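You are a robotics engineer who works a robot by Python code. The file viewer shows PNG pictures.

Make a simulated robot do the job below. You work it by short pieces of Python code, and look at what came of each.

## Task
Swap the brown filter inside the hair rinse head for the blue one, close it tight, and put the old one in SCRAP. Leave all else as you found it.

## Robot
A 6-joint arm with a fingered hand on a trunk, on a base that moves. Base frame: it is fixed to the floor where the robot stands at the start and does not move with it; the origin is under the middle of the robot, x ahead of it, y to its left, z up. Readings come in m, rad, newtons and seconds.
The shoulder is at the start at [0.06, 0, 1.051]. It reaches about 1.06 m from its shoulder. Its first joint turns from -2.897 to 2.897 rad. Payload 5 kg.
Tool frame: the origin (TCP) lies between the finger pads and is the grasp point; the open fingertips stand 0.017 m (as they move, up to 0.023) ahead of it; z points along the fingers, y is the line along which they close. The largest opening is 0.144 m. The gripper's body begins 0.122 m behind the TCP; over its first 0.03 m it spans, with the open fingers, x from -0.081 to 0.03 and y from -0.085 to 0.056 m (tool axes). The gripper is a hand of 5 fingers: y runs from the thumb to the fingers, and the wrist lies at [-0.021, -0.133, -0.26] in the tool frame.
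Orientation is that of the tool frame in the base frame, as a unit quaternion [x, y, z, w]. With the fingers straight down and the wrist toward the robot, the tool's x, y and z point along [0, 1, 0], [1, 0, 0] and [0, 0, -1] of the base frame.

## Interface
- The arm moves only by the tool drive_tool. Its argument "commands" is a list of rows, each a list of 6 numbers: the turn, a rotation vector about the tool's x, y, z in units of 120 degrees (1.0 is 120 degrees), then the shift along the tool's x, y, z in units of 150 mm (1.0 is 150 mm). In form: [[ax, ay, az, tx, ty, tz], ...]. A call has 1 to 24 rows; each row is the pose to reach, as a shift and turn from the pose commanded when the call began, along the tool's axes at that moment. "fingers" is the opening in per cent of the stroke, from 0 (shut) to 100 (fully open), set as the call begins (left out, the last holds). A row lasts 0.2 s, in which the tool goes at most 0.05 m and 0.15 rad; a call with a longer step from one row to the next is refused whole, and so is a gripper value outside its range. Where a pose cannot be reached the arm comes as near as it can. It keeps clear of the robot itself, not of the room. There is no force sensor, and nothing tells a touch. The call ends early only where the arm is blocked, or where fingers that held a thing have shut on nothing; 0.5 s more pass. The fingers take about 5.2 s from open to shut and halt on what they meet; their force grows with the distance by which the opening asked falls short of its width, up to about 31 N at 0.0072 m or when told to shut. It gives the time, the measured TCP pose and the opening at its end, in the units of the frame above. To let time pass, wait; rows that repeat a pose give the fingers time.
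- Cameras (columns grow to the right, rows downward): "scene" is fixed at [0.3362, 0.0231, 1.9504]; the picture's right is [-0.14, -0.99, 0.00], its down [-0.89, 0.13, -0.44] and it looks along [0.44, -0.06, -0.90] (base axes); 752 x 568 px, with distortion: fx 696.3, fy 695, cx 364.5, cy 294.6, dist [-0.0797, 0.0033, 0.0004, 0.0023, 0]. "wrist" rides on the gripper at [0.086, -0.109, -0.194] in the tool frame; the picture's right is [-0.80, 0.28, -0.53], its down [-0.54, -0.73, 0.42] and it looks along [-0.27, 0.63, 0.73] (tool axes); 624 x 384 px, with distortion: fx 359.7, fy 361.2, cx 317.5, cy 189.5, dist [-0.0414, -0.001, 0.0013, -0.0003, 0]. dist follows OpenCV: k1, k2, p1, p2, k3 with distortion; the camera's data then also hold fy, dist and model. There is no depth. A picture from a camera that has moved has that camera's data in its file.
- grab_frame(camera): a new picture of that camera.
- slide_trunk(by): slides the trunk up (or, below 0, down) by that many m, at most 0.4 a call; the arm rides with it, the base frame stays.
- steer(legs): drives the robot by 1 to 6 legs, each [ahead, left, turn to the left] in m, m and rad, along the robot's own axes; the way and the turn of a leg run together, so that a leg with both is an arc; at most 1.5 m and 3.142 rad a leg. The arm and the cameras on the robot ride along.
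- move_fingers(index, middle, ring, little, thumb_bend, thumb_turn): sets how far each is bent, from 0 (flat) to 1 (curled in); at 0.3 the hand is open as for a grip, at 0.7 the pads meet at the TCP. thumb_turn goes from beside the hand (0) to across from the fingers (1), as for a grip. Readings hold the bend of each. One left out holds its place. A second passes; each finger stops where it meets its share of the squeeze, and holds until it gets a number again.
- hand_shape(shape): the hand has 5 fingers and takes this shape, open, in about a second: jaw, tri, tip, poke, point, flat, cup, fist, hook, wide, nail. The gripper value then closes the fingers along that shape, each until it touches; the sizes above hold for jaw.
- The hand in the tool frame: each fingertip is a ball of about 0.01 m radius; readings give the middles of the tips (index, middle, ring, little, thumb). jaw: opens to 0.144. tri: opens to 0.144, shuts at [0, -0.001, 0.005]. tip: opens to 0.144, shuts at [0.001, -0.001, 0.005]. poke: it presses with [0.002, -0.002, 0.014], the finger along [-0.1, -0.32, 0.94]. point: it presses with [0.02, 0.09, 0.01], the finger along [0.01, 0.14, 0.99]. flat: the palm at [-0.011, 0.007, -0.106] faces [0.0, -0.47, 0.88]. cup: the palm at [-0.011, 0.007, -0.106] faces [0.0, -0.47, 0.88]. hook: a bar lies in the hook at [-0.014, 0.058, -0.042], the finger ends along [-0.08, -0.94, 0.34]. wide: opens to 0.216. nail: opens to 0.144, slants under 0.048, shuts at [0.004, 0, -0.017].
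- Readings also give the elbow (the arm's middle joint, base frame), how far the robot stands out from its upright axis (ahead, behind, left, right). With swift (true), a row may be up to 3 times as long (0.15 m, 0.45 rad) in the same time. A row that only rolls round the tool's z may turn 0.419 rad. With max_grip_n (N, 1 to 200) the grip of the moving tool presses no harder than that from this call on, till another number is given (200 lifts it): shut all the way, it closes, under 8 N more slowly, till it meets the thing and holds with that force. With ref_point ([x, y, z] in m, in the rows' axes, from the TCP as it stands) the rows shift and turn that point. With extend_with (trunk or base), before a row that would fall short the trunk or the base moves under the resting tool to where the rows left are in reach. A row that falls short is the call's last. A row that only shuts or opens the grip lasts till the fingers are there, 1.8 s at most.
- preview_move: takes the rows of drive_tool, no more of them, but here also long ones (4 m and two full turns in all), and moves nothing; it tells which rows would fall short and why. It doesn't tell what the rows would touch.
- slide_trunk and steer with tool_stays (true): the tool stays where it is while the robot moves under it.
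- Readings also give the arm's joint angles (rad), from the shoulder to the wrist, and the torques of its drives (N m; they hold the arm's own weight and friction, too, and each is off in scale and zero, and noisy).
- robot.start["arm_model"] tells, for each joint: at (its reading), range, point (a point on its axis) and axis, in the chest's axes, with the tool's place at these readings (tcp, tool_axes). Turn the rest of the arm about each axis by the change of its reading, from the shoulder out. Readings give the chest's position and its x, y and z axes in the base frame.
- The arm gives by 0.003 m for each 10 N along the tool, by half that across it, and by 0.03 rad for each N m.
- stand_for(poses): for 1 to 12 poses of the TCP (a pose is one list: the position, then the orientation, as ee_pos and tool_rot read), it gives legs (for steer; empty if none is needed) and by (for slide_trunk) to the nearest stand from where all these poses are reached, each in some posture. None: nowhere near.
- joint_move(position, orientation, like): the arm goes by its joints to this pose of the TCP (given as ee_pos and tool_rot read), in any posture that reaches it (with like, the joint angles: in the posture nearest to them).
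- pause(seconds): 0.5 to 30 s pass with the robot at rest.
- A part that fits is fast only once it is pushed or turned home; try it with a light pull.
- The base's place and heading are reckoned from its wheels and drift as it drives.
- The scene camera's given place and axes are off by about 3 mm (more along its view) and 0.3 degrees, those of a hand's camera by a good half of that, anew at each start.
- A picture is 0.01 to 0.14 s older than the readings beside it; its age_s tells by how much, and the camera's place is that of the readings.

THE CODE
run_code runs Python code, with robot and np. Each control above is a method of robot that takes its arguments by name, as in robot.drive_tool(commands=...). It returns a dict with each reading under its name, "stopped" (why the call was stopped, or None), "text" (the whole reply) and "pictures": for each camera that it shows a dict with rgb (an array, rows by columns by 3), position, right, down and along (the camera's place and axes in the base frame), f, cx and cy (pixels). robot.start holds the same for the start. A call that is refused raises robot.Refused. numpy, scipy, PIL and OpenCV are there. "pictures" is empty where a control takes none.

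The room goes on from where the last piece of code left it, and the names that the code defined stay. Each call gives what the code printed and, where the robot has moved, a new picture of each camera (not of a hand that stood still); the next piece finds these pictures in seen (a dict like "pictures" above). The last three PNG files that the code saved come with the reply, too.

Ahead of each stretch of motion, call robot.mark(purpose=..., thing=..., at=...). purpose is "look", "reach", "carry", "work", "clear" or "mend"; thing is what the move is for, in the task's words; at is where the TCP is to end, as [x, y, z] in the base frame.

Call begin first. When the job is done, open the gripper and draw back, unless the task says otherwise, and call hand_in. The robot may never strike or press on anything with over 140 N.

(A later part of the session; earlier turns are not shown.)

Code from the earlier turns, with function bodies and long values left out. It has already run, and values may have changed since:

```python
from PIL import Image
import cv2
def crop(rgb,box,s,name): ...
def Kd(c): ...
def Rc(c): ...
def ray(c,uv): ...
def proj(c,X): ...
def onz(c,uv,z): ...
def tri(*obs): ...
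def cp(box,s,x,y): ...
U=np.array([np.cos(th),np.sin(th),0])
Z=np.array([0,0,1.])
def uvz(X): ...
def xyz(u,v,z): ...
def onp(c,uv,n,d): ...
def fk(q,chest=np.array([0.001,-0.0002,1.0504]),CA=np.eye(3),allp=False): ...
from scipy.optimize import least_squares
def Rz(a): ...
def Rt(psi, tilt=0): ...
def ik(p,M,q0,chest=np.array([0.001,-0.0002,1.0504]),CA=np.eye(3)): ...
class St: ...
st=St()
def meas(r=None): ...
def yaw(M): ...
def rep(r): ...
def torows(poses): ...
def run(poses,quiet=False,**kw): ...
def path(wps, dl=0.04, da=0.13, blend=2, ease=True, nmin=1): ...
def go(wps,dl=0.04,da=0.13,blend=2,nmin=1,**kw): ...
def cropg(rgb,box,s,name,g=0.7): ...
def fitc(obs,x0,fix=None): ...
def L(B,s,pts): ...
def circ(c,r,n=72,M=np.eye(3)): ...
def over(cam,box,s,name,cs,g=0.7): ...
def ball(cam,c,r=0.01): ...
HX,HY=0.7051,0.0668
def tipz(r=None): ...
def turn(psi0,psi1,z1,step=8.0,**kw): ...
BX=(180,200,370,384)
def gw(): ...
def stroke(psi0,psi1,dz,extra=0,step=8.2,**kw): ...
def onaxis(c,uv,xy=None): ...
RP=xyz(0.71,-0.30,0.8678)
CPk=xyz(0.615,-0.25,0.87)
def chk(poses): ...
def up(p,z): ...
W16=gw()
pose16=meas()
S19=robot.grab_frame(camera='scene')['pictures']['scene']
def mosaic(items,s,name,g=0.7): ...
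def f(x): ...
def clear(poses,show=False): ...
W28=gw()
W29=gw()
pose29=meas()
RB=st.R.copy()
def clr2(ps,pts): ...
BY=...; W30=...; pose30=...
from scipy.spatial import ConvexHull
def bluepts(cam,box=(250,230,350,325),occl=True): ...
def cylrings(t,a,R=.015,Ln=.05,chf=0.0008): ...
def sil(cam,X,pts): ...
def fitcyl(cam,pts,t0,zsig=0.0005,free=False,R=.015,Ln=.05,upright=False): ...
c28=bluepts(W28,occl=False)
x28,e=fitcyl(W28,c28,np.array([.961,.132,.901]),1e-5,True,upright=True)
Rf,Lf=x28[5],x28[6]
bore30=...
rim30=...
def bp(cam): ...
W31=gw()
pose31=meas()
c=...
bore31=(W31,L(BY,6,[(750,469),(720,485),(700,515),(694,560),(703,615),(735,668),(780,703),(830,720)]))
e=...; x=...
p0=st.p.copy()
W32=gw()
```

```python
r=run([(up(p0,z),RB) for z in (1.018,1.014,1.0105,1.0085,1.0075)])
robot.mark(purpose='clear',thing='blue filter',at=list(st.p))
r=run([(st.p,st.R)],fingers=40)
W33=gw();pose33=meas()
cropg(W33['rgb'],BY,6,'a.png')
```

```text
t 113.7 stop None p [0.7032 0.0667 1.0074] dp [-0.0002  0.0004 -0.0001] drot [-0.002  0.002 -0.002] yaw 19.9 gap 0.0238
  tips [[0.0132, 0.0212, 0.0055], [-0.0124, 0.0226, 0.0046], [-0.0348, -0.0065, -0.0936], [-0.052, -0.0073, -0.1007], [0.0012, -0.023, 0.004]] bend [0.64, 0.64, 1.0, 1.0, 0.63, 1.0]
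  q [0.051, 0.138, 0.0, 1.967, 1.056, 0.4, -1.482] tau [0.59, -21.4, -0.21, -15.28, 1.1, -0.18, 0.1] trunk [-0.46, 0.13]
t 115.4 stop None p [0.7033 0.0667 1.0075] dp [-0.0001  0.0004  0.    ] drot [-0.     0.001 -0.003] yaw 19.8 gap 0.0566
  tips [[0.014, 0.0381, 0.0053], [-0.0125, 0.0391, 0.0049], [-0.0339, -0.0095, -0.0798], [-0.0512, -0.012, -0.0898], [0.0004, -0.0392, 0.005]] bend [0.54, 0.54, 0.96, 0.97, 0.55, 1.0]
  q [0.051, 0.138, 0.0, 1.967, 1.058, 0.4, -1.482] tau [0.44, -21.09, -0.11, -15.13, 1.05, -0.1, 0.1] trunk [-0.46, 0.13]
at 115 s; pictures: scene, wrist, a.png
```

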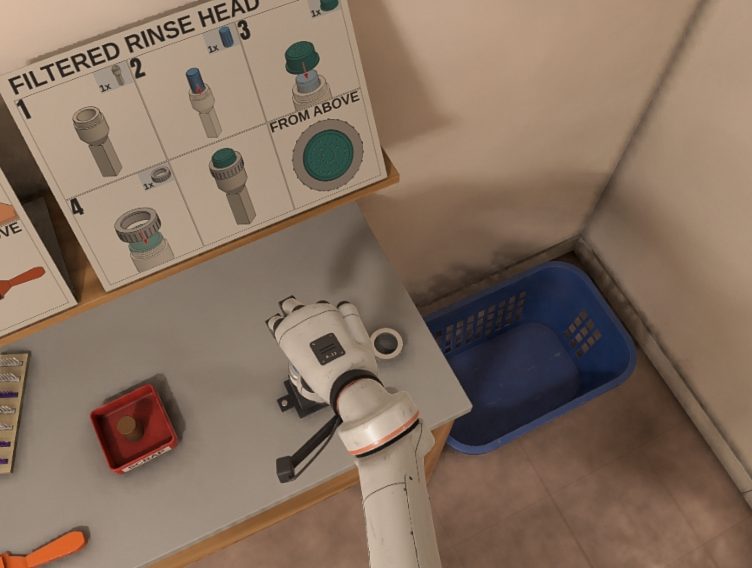

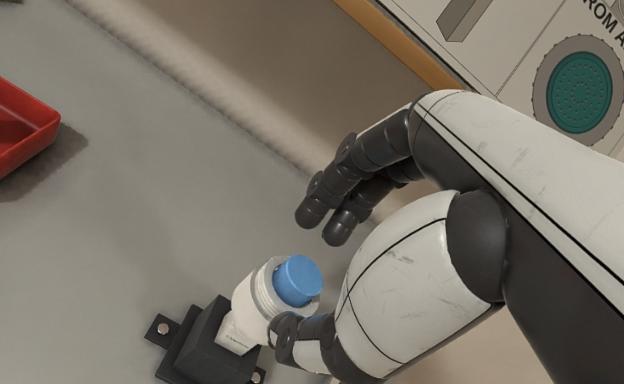

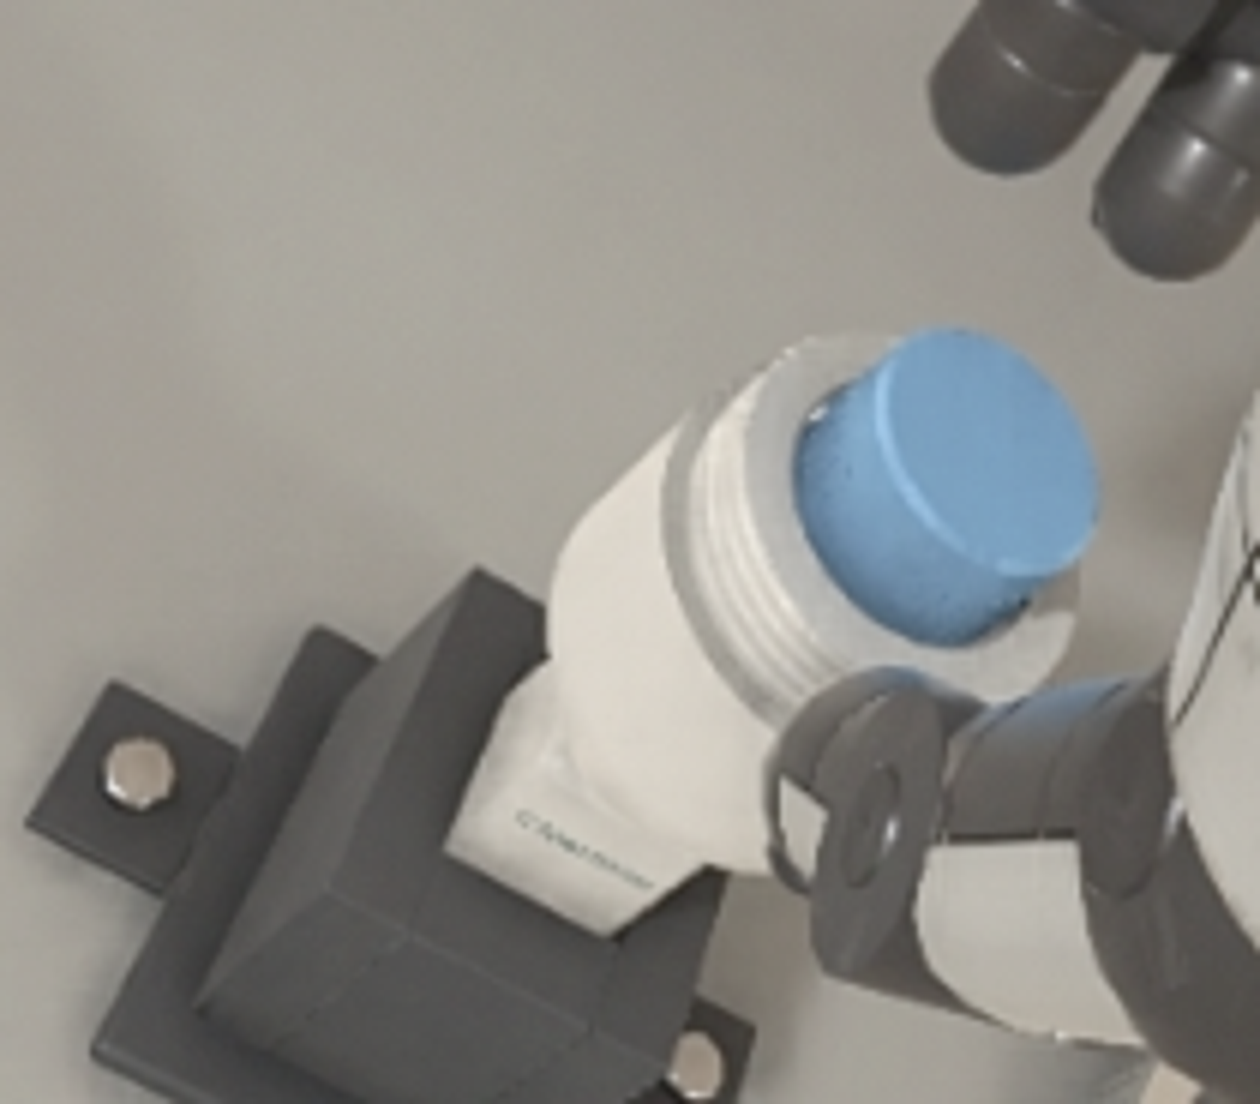

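```python
b33=(W33,L(BY,6,[(840,385),(808,412),(794,465),(803,525),(835,585),(885,630),(945,648),(1000,632),(1030,598)]))
t33=(W33,L(BY,6,[(945,327),(905,340),(880,375),(877,420),(895,480),(940,540),(1020,577),(1070,560),(1099,495),(1085,435),(1050,380),(1000,340)]))
xb,e=fitc([b33],[HX,HY,.985,.02],{2:.985});print(xb,e);xt,e=fitc([t33],[HX,HY,.998,.015],{0:xb[0],1:xb[1]});print(xt,e)
if xt[2]<1.0005:
    robot.mark(purpose='reach',thing='green spray cap of the hair rinse head',at=list(CPk))
    CG=CPk+np.array([0,0,0.0005])
    ps=path([(up(p0,1.04),Rt(20,13),0.018),(up(CG,1.035),Rt(20,2)),(up(CG,0.90),Rt(20)),(CG,Rt(20),0.012)],dl=0.035)
    if chk(ps): r=run(ps)
    W34=gw();pose34=meas();S34=robot.grab_frame(camera='scene')['pictures']['scene']
    cropg(W34['rgb'],BX,6,'a.png');mosaic([(S19,(270,335,350,425)),(S34,(270,335,350,425))],8,'b.png',1)
```

```text
[0.7027 0.0646 0.985  0.0167] 0.00017
[0.7027 0.0646 0.9994 0.0151] 0.00016
ik err 0.0 max dq 0.18 q [ 0.24  0.36  0.    1.93  0.76  0.52 -1.46]
t 118.6 stop None p [ 0.66   -0.0501  0.8694] dp [-0.002  -0.0001  0.0011] drot [ 0.     0.    -0.001] yaw 20.0 gap 0.0571
  tips [[0.014, 0.0381, 0.0053], [-0.0125, 0.0391, 0.0049], [-0.0357, -0.0104, -0.0793], [-0.0518, -0.0118, -0.0883], [0.0004, -0.0392, 0.005]] bend [0.54, 0.54, 0.95, 0.96, 0.55, 1.0]
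  q [0.237, 0.353, 0.0, 1.932, 0.749, 0.515, -1.447] tau [0.71, -24.23, -0.22, -12.99, 1.08, -0.18, 0.05] trunk [-0.46, 0.13]
at 119 s; pictures: scene, wrist, a.png, b.png
```

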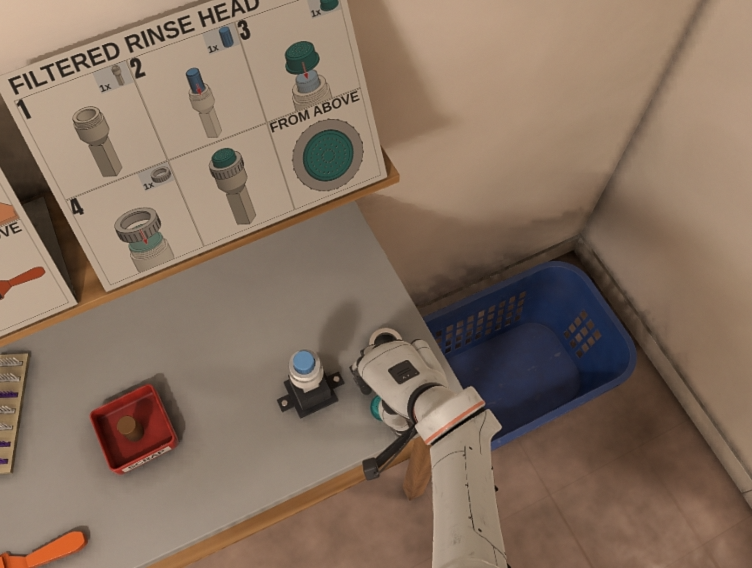

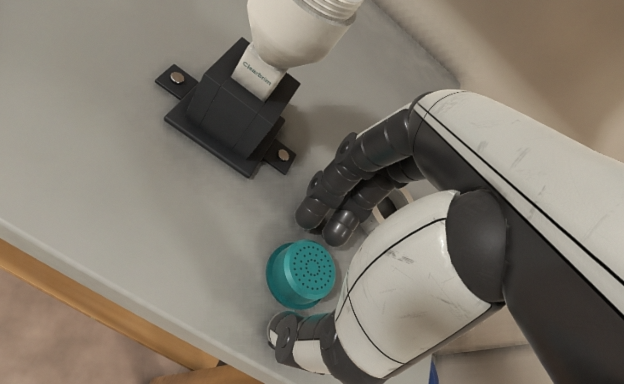

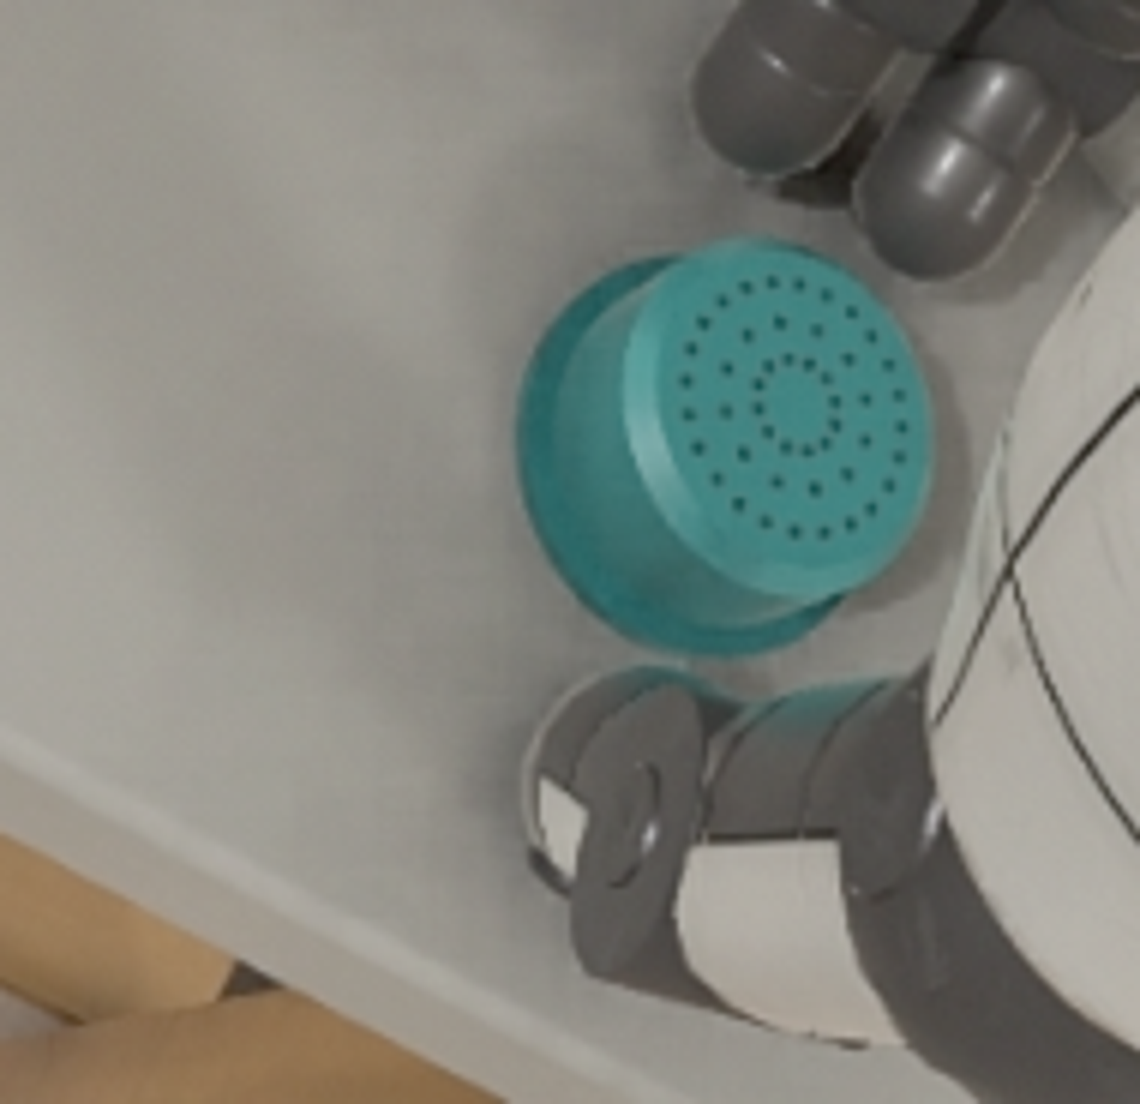

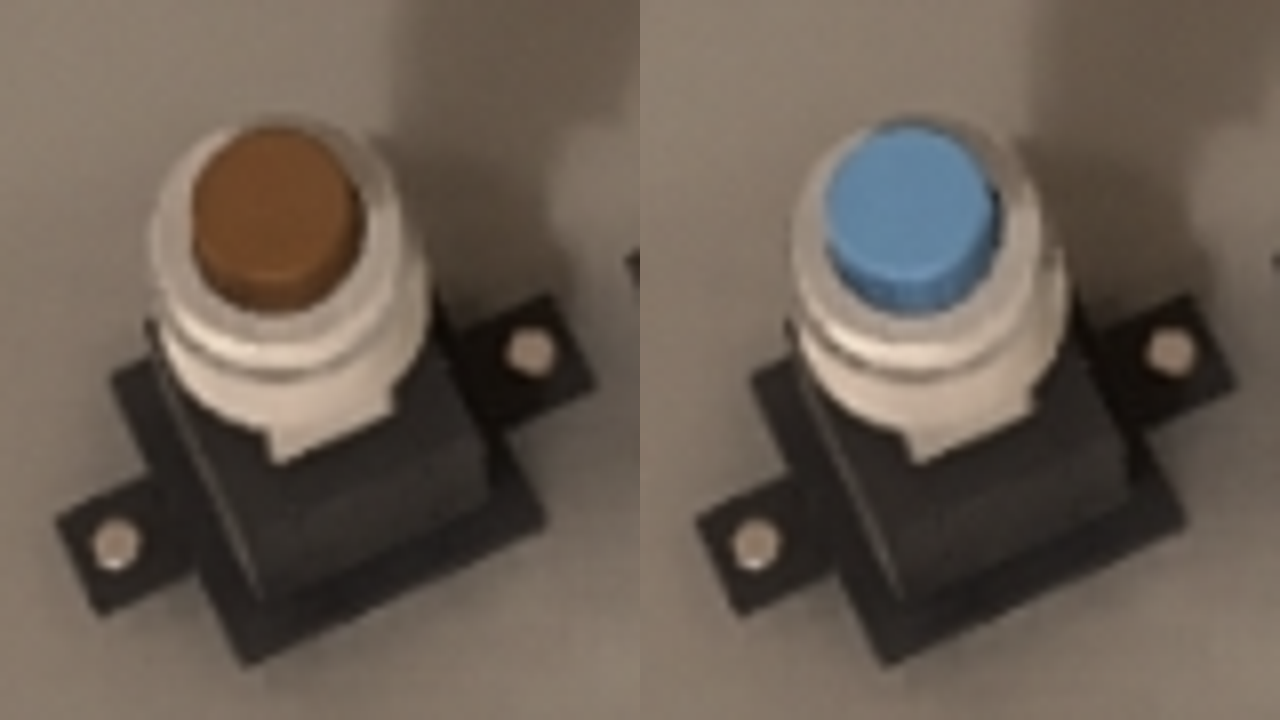

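```python
CG=CG+np.array([0.001,0.0015,-0.0003])
r=run([(CG,st.R)],fingers=33,quiet=True)
r=run([(st.p,st.R)],fingers=5,max_grip_n=12)
W35=gw();pose35=meas()
robot.mark(purpose='carry',thing='green spray cap of the hair rinse head',at=[HX,HY,1.002])
ps=path([(up(CG,0.895),Rt(20),0.012),(up(CG,1.04),Rt(20)),([HX,HY,1.045],Rt(20),0.028),([HX,HY,1.024],Rt(20),0.012)],dl=0.035)
if 0.024<r['finger_gap']<0.038 and chk(ps): r=run(ps)
W36=gw();pose36=meas()
cropg(W35['rgb'],BX,6,'b.png');cropg(W36['rgb'],BX,6,'a.png')
```

```text
t 120.6 stop None p [ 0.6615 -0.0506  0.8697] dp [-0.0015 -0.0021  0.0017] drot [ 0.    -0.003 -0.004] yaw 19.8 gap 0.0317
  tips [[0.0116, 0.0263, 0.0052], [-0.0128, 0.026, 0.0057], [-0.0354, -0.0097, -0.0858], [-0.0511, -0.0091, -0.0941], [0.0005, -0.0257, 0.0048]] bend [0.61, 0.61, 0.98, 1.0, 0.61, 1.0]
  q [0.234, 0.354, 0.0, 1.93, 0.752, 0.511, -1.445] tau [0.43, -23.05, -0.43, -12.5, 0.99, -0.13, 0.05] trunk [-0.46, 0.13]
ik err 0.0 max dq 0.1 q [ 0.    0.25  0.    1.66  0.16  0.75 -0.76]
t 124.1 stop None p [0.7055 0.065  1.0219] dp [ 0.0004 -0.0018 -0.0021] drot [ 0.    -0.003 -0.001] yaw 20.0 gap 0.0297
  tips [[0.0133, 0.0252, 0.0047], [-0.0118, 0.0261, 0.0058], [-0.0358, -0.0062, -0.0929], [-0.0529, -0.0077, -0.1004], [0.0001, -0.026, 0.0038]] bend [0.62, 0.61, 1.0, 1.0, 0.62, 1.0]
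  q [0.0, 0.25, 0.0, 1.662, 0.154, 0.744, -0.756] tau [0.04, -23.51, -0.13, -15.95, 0.67, -1.23, 0.13] trunk [-0.46, 0.13]
at 124 s; pictures: scene, wrist, b.png, a.png
```

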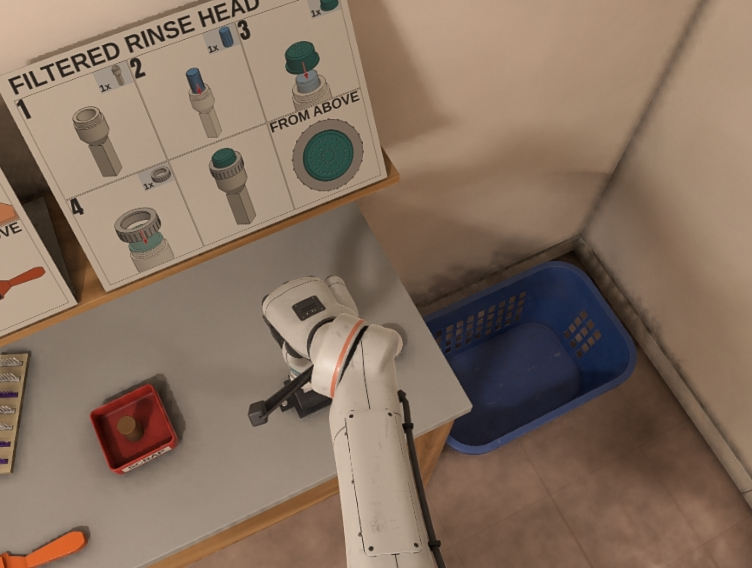

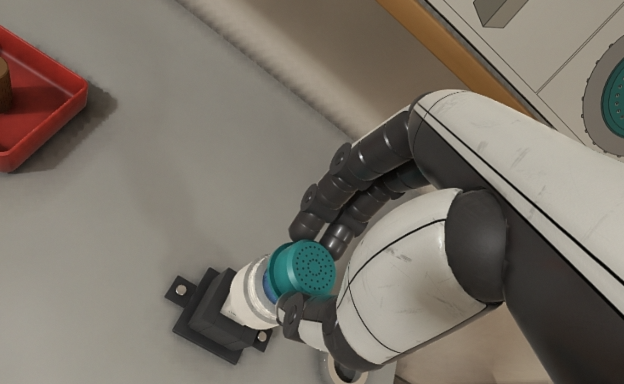

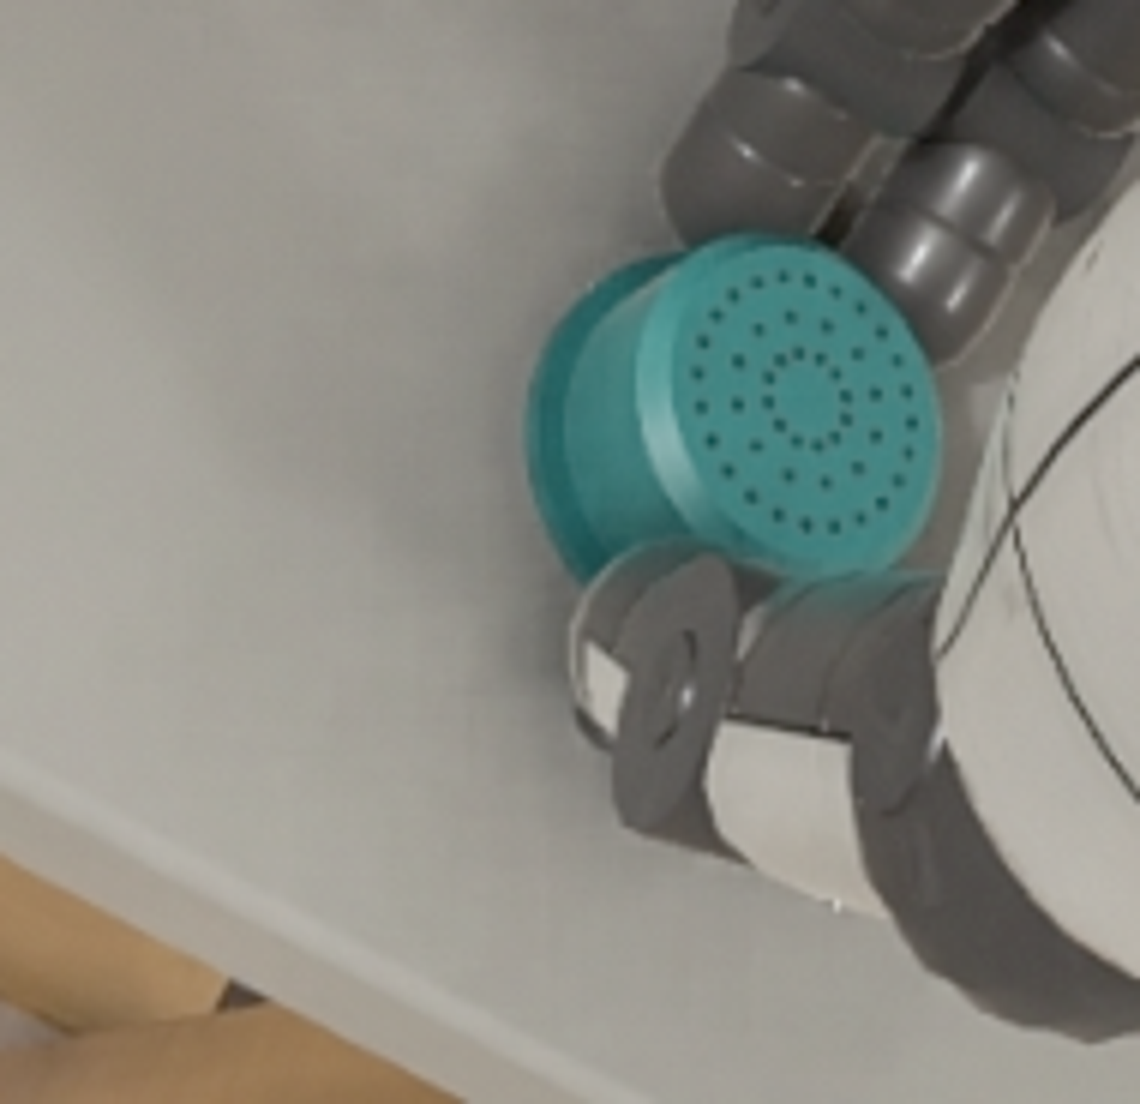

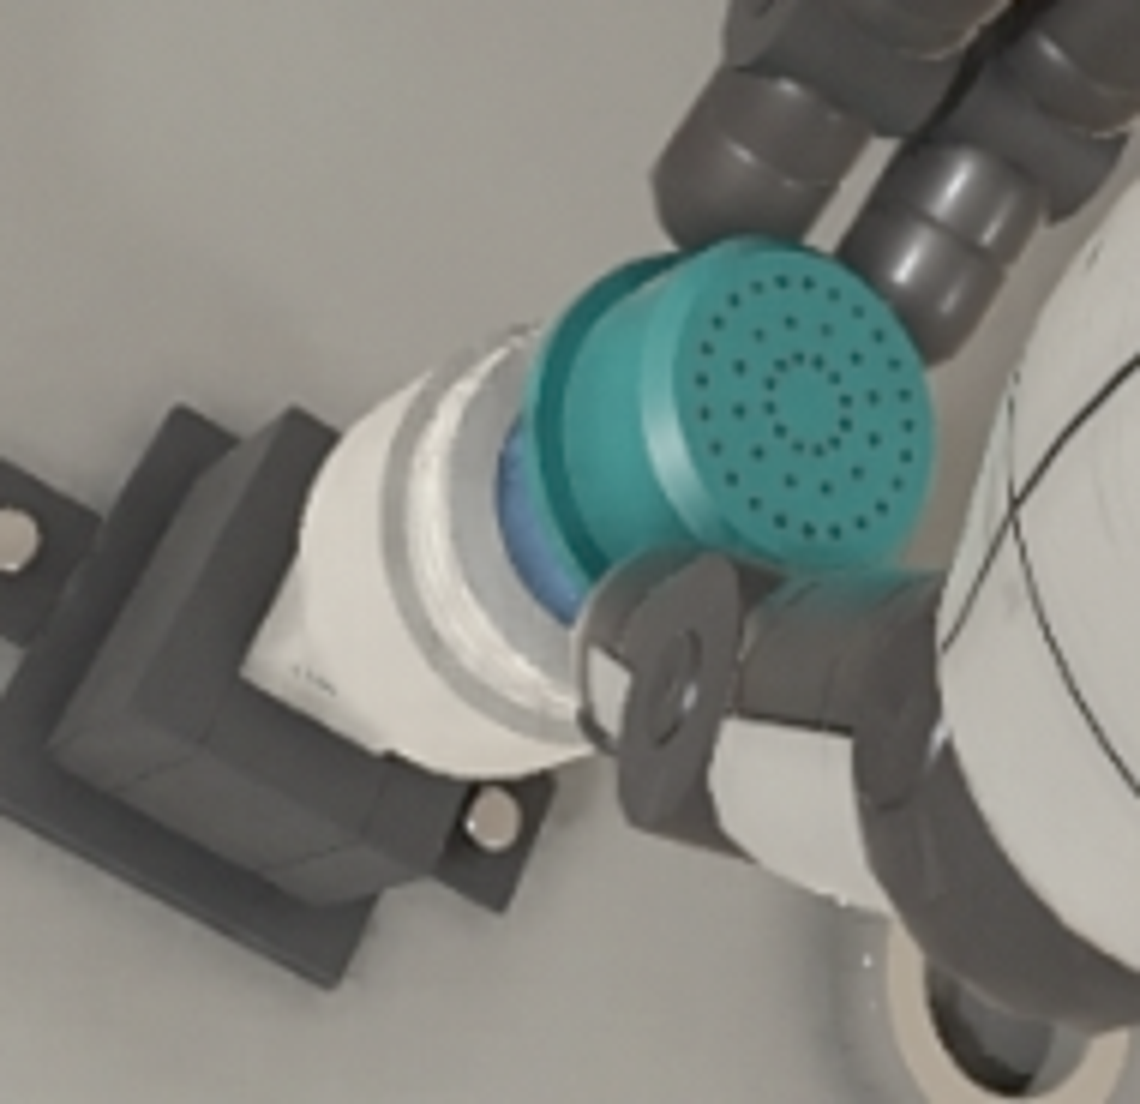

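```python
p,M=pose36
fl=(W36,L(BX,6,[(660,253),(600,280),(550,335),(524,410),(528,480),(555,545),(585,588)]))
bo=(W36,L(BX,6,[(520,418),(502,450),(496,495),(508,550),(535,597),(570,625)]))
ri=(W36,L(BX,6,[(530,335),(485,375),(455,440),(449,500),(465,570),(500,630),(560,682)]))
for o,z in ((fl,p[2]-0.0175),(bo,0.984),(ri,0.984)):
    x,e=fitc([o],[HX,HY,z,.02],{2:z});print(x,e,uvz(x[:3]-p))
print('cap top',uvz(onz(W36,cp(BX,6,808,405),p[2]+0.003)-p),'before',uvz(onz(W35,cp(BX,6,808,400),pose35[0][2]+0.003)-pose35[0]),'first',uvz(onz(W16,cp(BX,6,827,414),pose16[0][2]+0.0058)-pose16[0]))
```

```text
[0.7057 0.0645 1.0044 0.0233] 0.00022 [ 0.0001 -0.0005 -0.0175]
[0.7037 0.0642 0.984  0.016 ] 9e-05 [-0.0019 -0.0002 -0.0379]
[0.7049 0.0636 0.984  0.0233] 7e-05 [-0.001  -0.0012 -0.0379]
cap top [-0.     -0.0012  0.003 ] before [0.0016 0.     0.003 ] first [ 0.0005 -0.0029  0.0058]
at 124 s; pictures: none, as the robot has not moved
```

```python
p0=np.array([HX,HY,0])-0.001*U
r=run([(up(p0,z),Rt(20)) for z in (1.022,1.019,1.0165,1.014,1.011,1.008,1.005,1.003,1.002)])
W37=gw();pose37=meas()
cropg(W37['rgb'],BX,6,'a.png')
```

```text
t 126.1 stop None p [0.7028 0.0672 1.0025] dp [-0.0013  0.0007  0.0005] drot [-0.003 -0.008 -0.005] yaw 19.7 gap 0.03
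  tips [[0.0118, 0.0254, 0.0056], [-0.0132, 0.0252, 0.0062], [-0.0358, -0.0062, -0.0929], [-0.0529, -0.0077, -0.1004], [0.0016, -0.0268, 0.0038]] bend [0.62, 0.61, 1.0, 1.0, 0.62, 1.0]
  q [-0.002, 0.255, 0.0, 1.702, 0.194, 0.689, -0.77] tau [1.11, -22.05, -0.28, -13.38, 0.5, -0.93, -0.01] trunk [-0.46, 0.13]
at 126 s; pictures: scene, wrist, a.png
```

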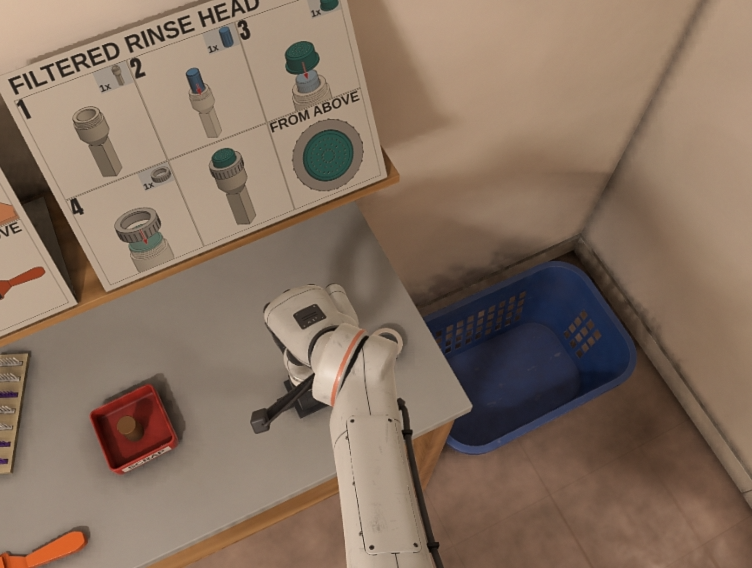

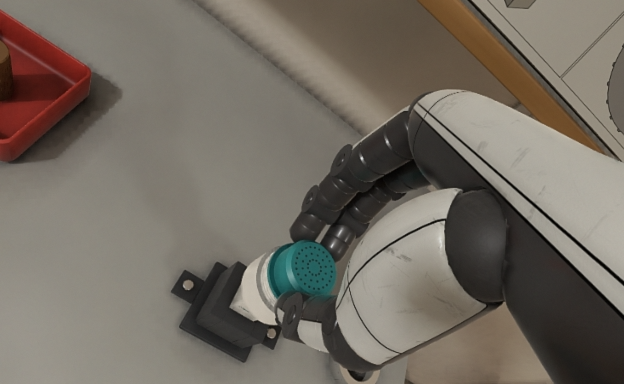

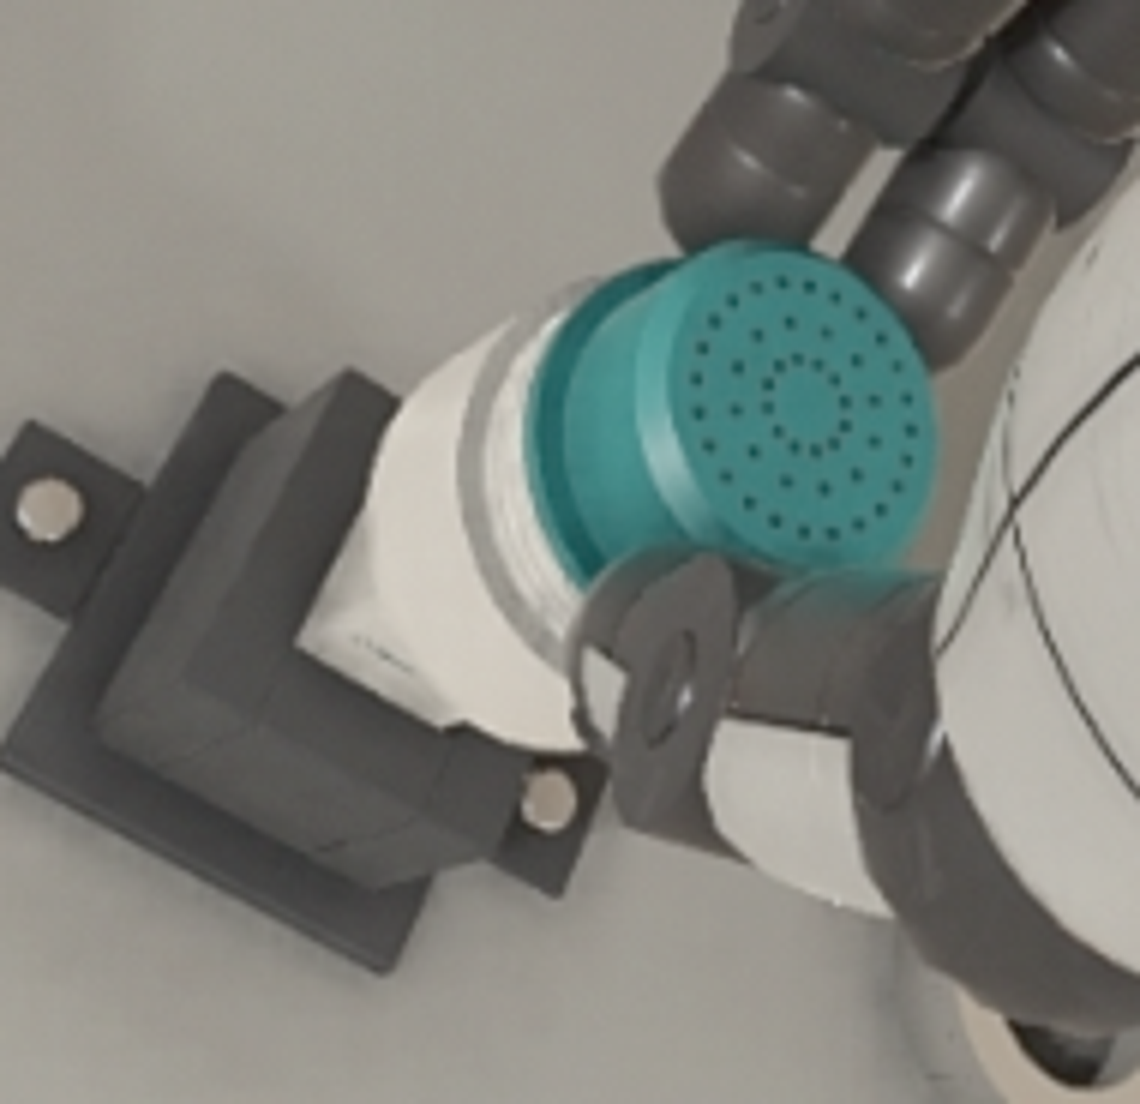

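```python
robot.mark(purpose='clear',thing='green spray cap of the hair rinse head',at=list(st.p))
r=run([(st.p,st.R)],fingers=42)
W38=gw()
RG_=up(RP,0.868)
robot.mark(purpose='reach',thing='ring of the hair rinse head',at=list(RG_))
ps=path([(up(p0,1.048),Rt(22),0.02),(up(RG_,1.042),Rt(45)),(up(RG_,0.90),Rt(60)),(RG_,Rt(60),0.012)],dl=0.035)
o=clear(ps)
if chk(ps): r=run(ps,fingers=52)
W39=gw();pose39=meas()
cropg(W38['rgb'],BX,6,'b.png');cropg(W39['rgb'],BX,6,'a.png')
```

```text
t 127.6 stop None p [0.7016 0.0669 1.0015] dp [-0.0025  0.0004 -0.0005] drot [-0.001 -0.002 -0.004] yaw 19.8 gap 0.0597
  tips [[0.0125, 0.0401, 0.0057], [-0.0127, 0.04, 0.0064], [-0.0352, -0.0098, -0.079], [-0.0522, -0.012, -0.0889], [0.0007, -0.0423, 0.0046]] bend [0.53, 0.53, 0.95, 0.96, 0.54, 1.0]
  q [0.0, 0.257, 0.0, 1.703, 0.194, 0.691, -0.77] tau [0.27, -23.99, -0.25, -15.55, 0.7, -1.31, 0.12] trunk [-0.46, 0.13]
shelf 0.062 head 0.059 ik 0.0 dq 0.19
ik err 0.0 max dq 0.19 q [ 0.29  0.86  0.    1.11  0.34  1.31 -2.01]
t 131.3 stop None p [ 0.7672 -0.0704  0.8673] dp [-0.0005 -0.0018 -0.0007] drot [-0.001 -0.002 -0.   ] yaw 60.0 gap 0.0726
  tips [[0.0125, 0.047, 0.0056], [-0.0129, 0.048, 0.0058], [-0.0352, -0.0098, -0.079], [-0.0509, -0.0118, -0.0883], [-0.0001, -0.0486, 0.0036]] bend [0.49, 0.49, 0.95, 0.96, 0.5, 1.0]
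  q [0.29, 0.855, 0.0, 1.117, 0.344, 1.314, -2.014] tau [0.21, -31.24, -0.26, -13.54, 1.82, 0.81, 0.12] trunk [-0.46, 0.13]
at 131 s; pictures: scene, wrist, b.png, a.png
```

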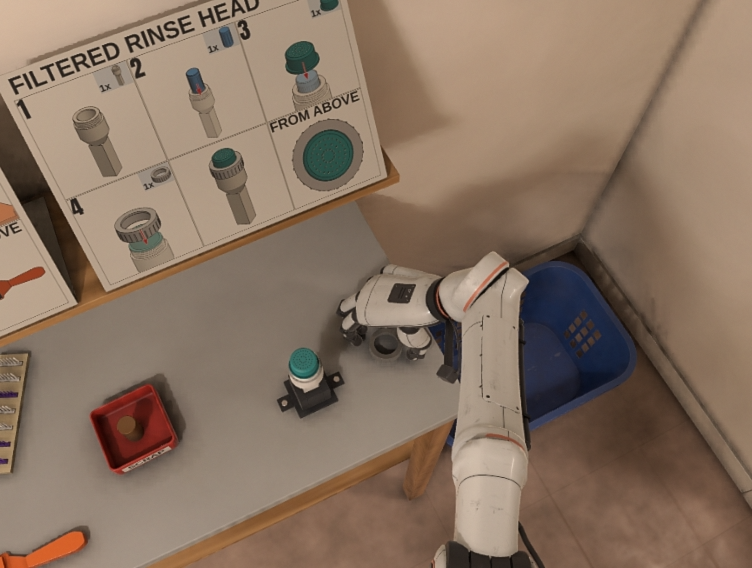

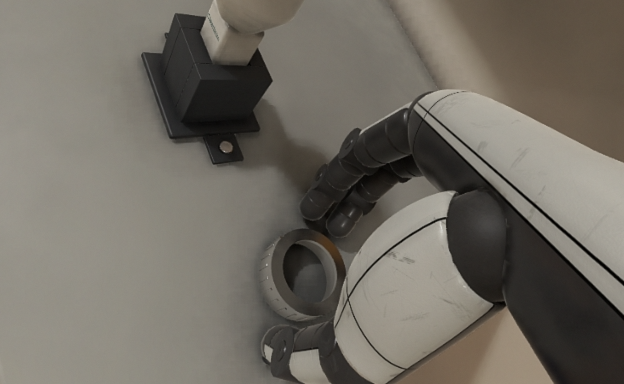

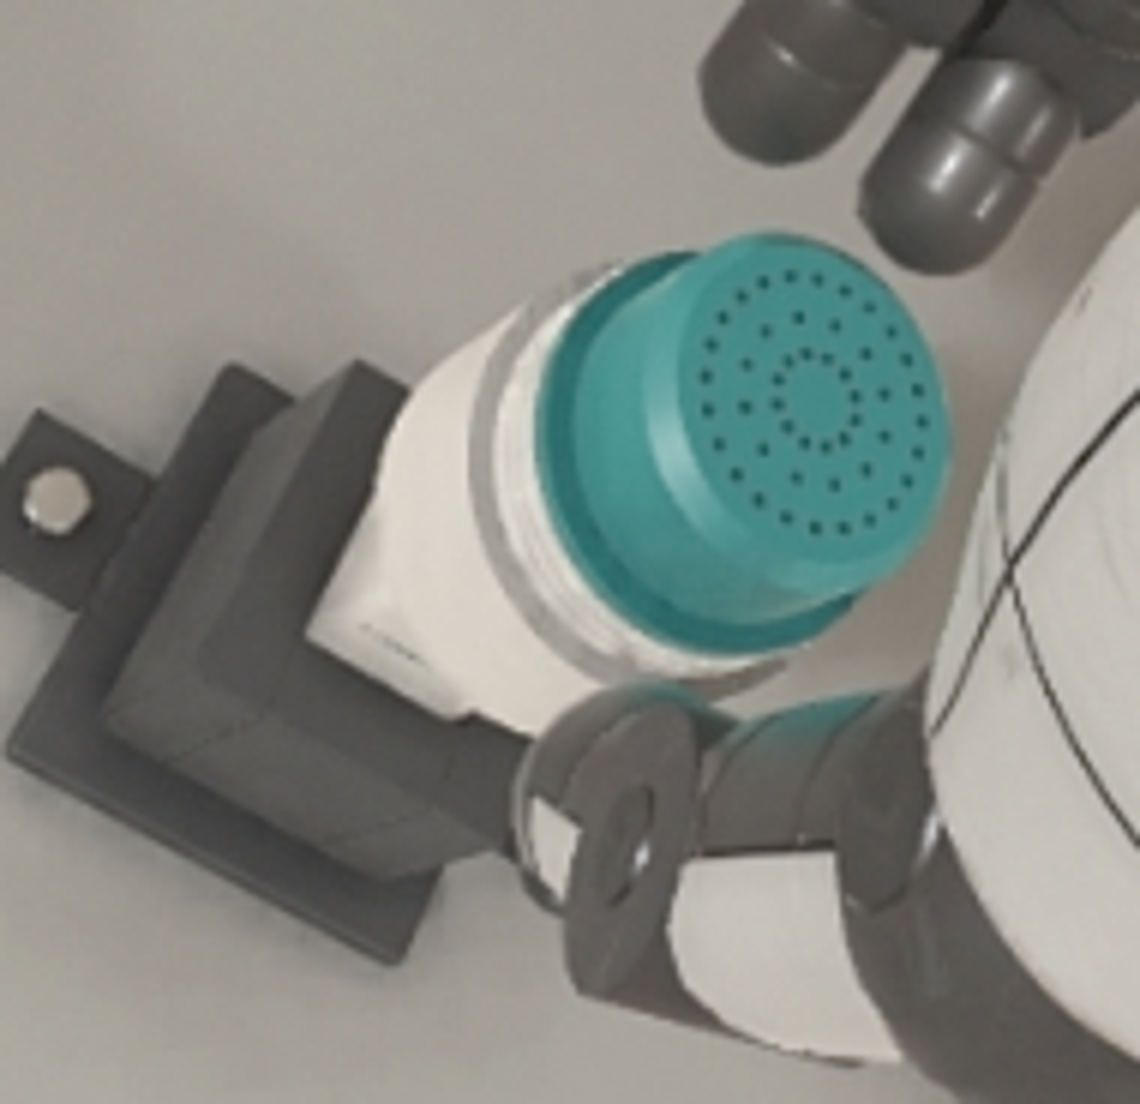

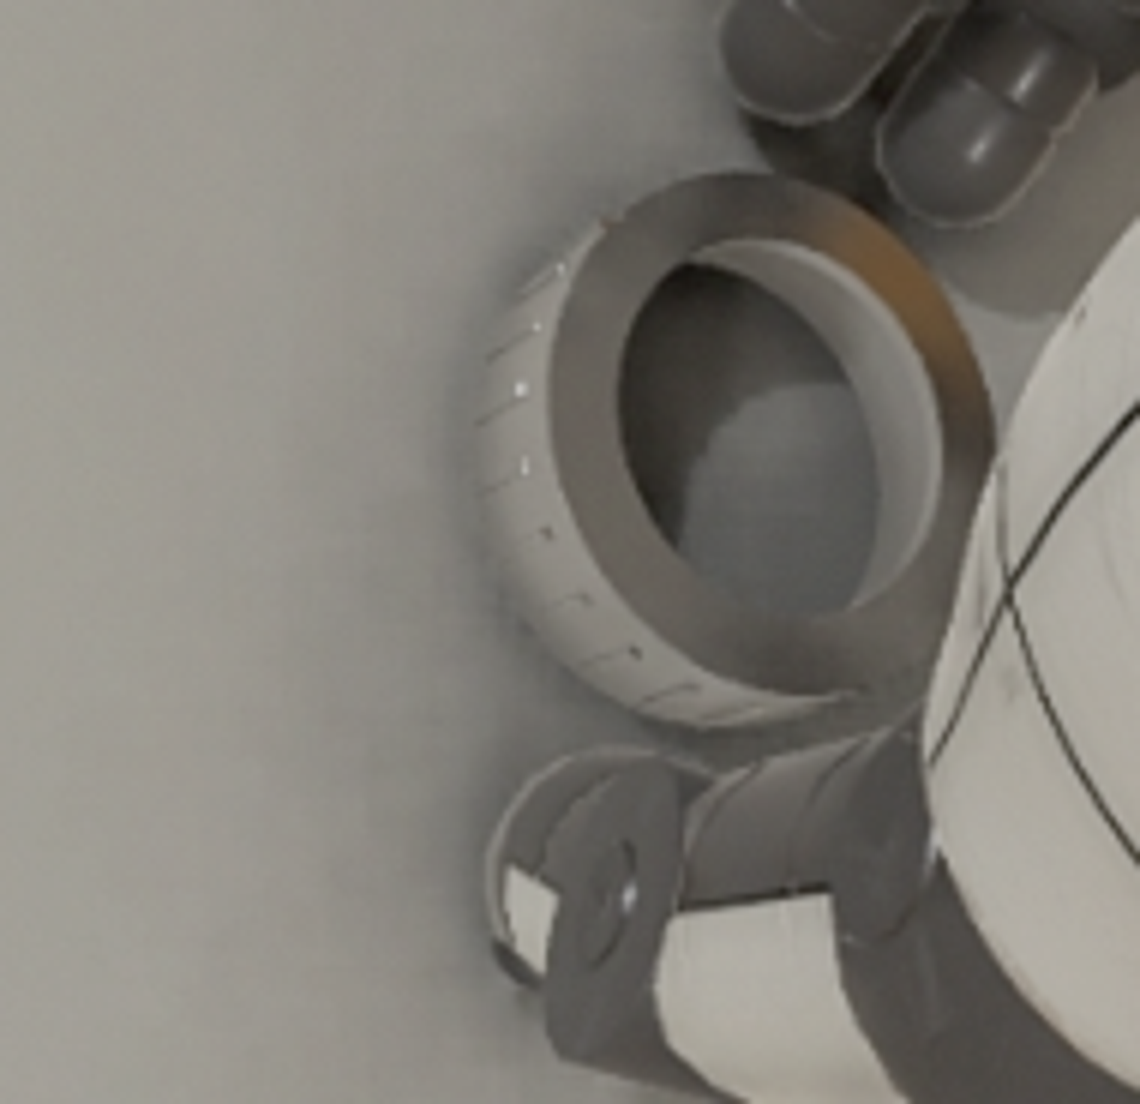

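```python
r=run([(st.p,st.R)],fingers=15,max_grip_n=18)
W40=gw();pose40=meas()
robot.mark(purpose='carry',thing='ring of the hair rinse head',at=[HX,HY,0.995])
ps=path([(up(RG_,0.895),Rt(60),0.012),(up(RG_,1.042),Rt(72)),([HX-0.0005,HY,1.048],Rt(100),0.028),([HX-0.0005,HY,1.028],Rt(100),0.012)],dl=0.035)
o=clear(ps)
if 0.038<r['finger_gap']<0.056 and chk(ps): r=run(ps)
W41=gw();pose41=meas();S41=robot.grab_frame(camera='scene')['pictures']['scene']
cropg(W40['rgb'],BX,6,'b.png');cropg(W41['rgb'],BX,6,'a.png');cropg(S41['rgb'],(255,315,355,425),8,'c.png',1)
```

```text
t 132.8 stop None p [ 0.7674 -0.0694  0.8667] dp [-0.0003 -0.0008 -0.0013] drot [ 0.  0. -0.] yaw 60.0 gap 0.0476
  tips [[0.0129, 0.0312, 0.0059], [-0.0115, 0.0323, 0.0046], [-0.0347, -0.0094, -0.0872], [-0.0509, -0.0105, -0.0963], [0.0002, -0.0364, 0.0041]] bend [0.58, 0.58, 0.99, 1.0, 0.56, 1.0]
  q [0.288, 0.857, 0.0, 1.115, 0.344, 1.314, -2.012] tau [0.67, -31.79, -0.14, -12.73, 2.0, 1.02, 0.04] trunk [-0.46, 0.13]
shelf 0.046 head 0.079 ik 0.0 dq 0.15
ik err 0.0 max dq 0.15 q [ 0.09  0.78  0.    0.85 -0.08  2.07 -2.52]
t 136.5 stop None p [0.7036 0.0664 1.0269] dp [-0.001  -0.0004 -0.0011] drot [-0.002  0.004 -0.002] yaw 99.9 gap 0.0474
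  tips [[0.0129, 0.0312, 0.0059], [-0.0115, 0.0323, 0.0046], [-0.0357, -0.0074, -0.0933], [-0.0532, -0.0082, -0.1004], [0.0002, -0.0364, 0.0041]] bend [0.57, 0.58, 1.0, 1.0, 0.56, 1.0]
  q [0.087, 0.778, 0.0, 0.857, -0.073, 2.066, -2.513] tau [0.99, -31.57, -0.28, -13.24, 2.37, 1.61, 0.04] trunk [-0.46, 0.13]
at 136 s; pictures: scene, wrist, b.png, a.png, c.png
```

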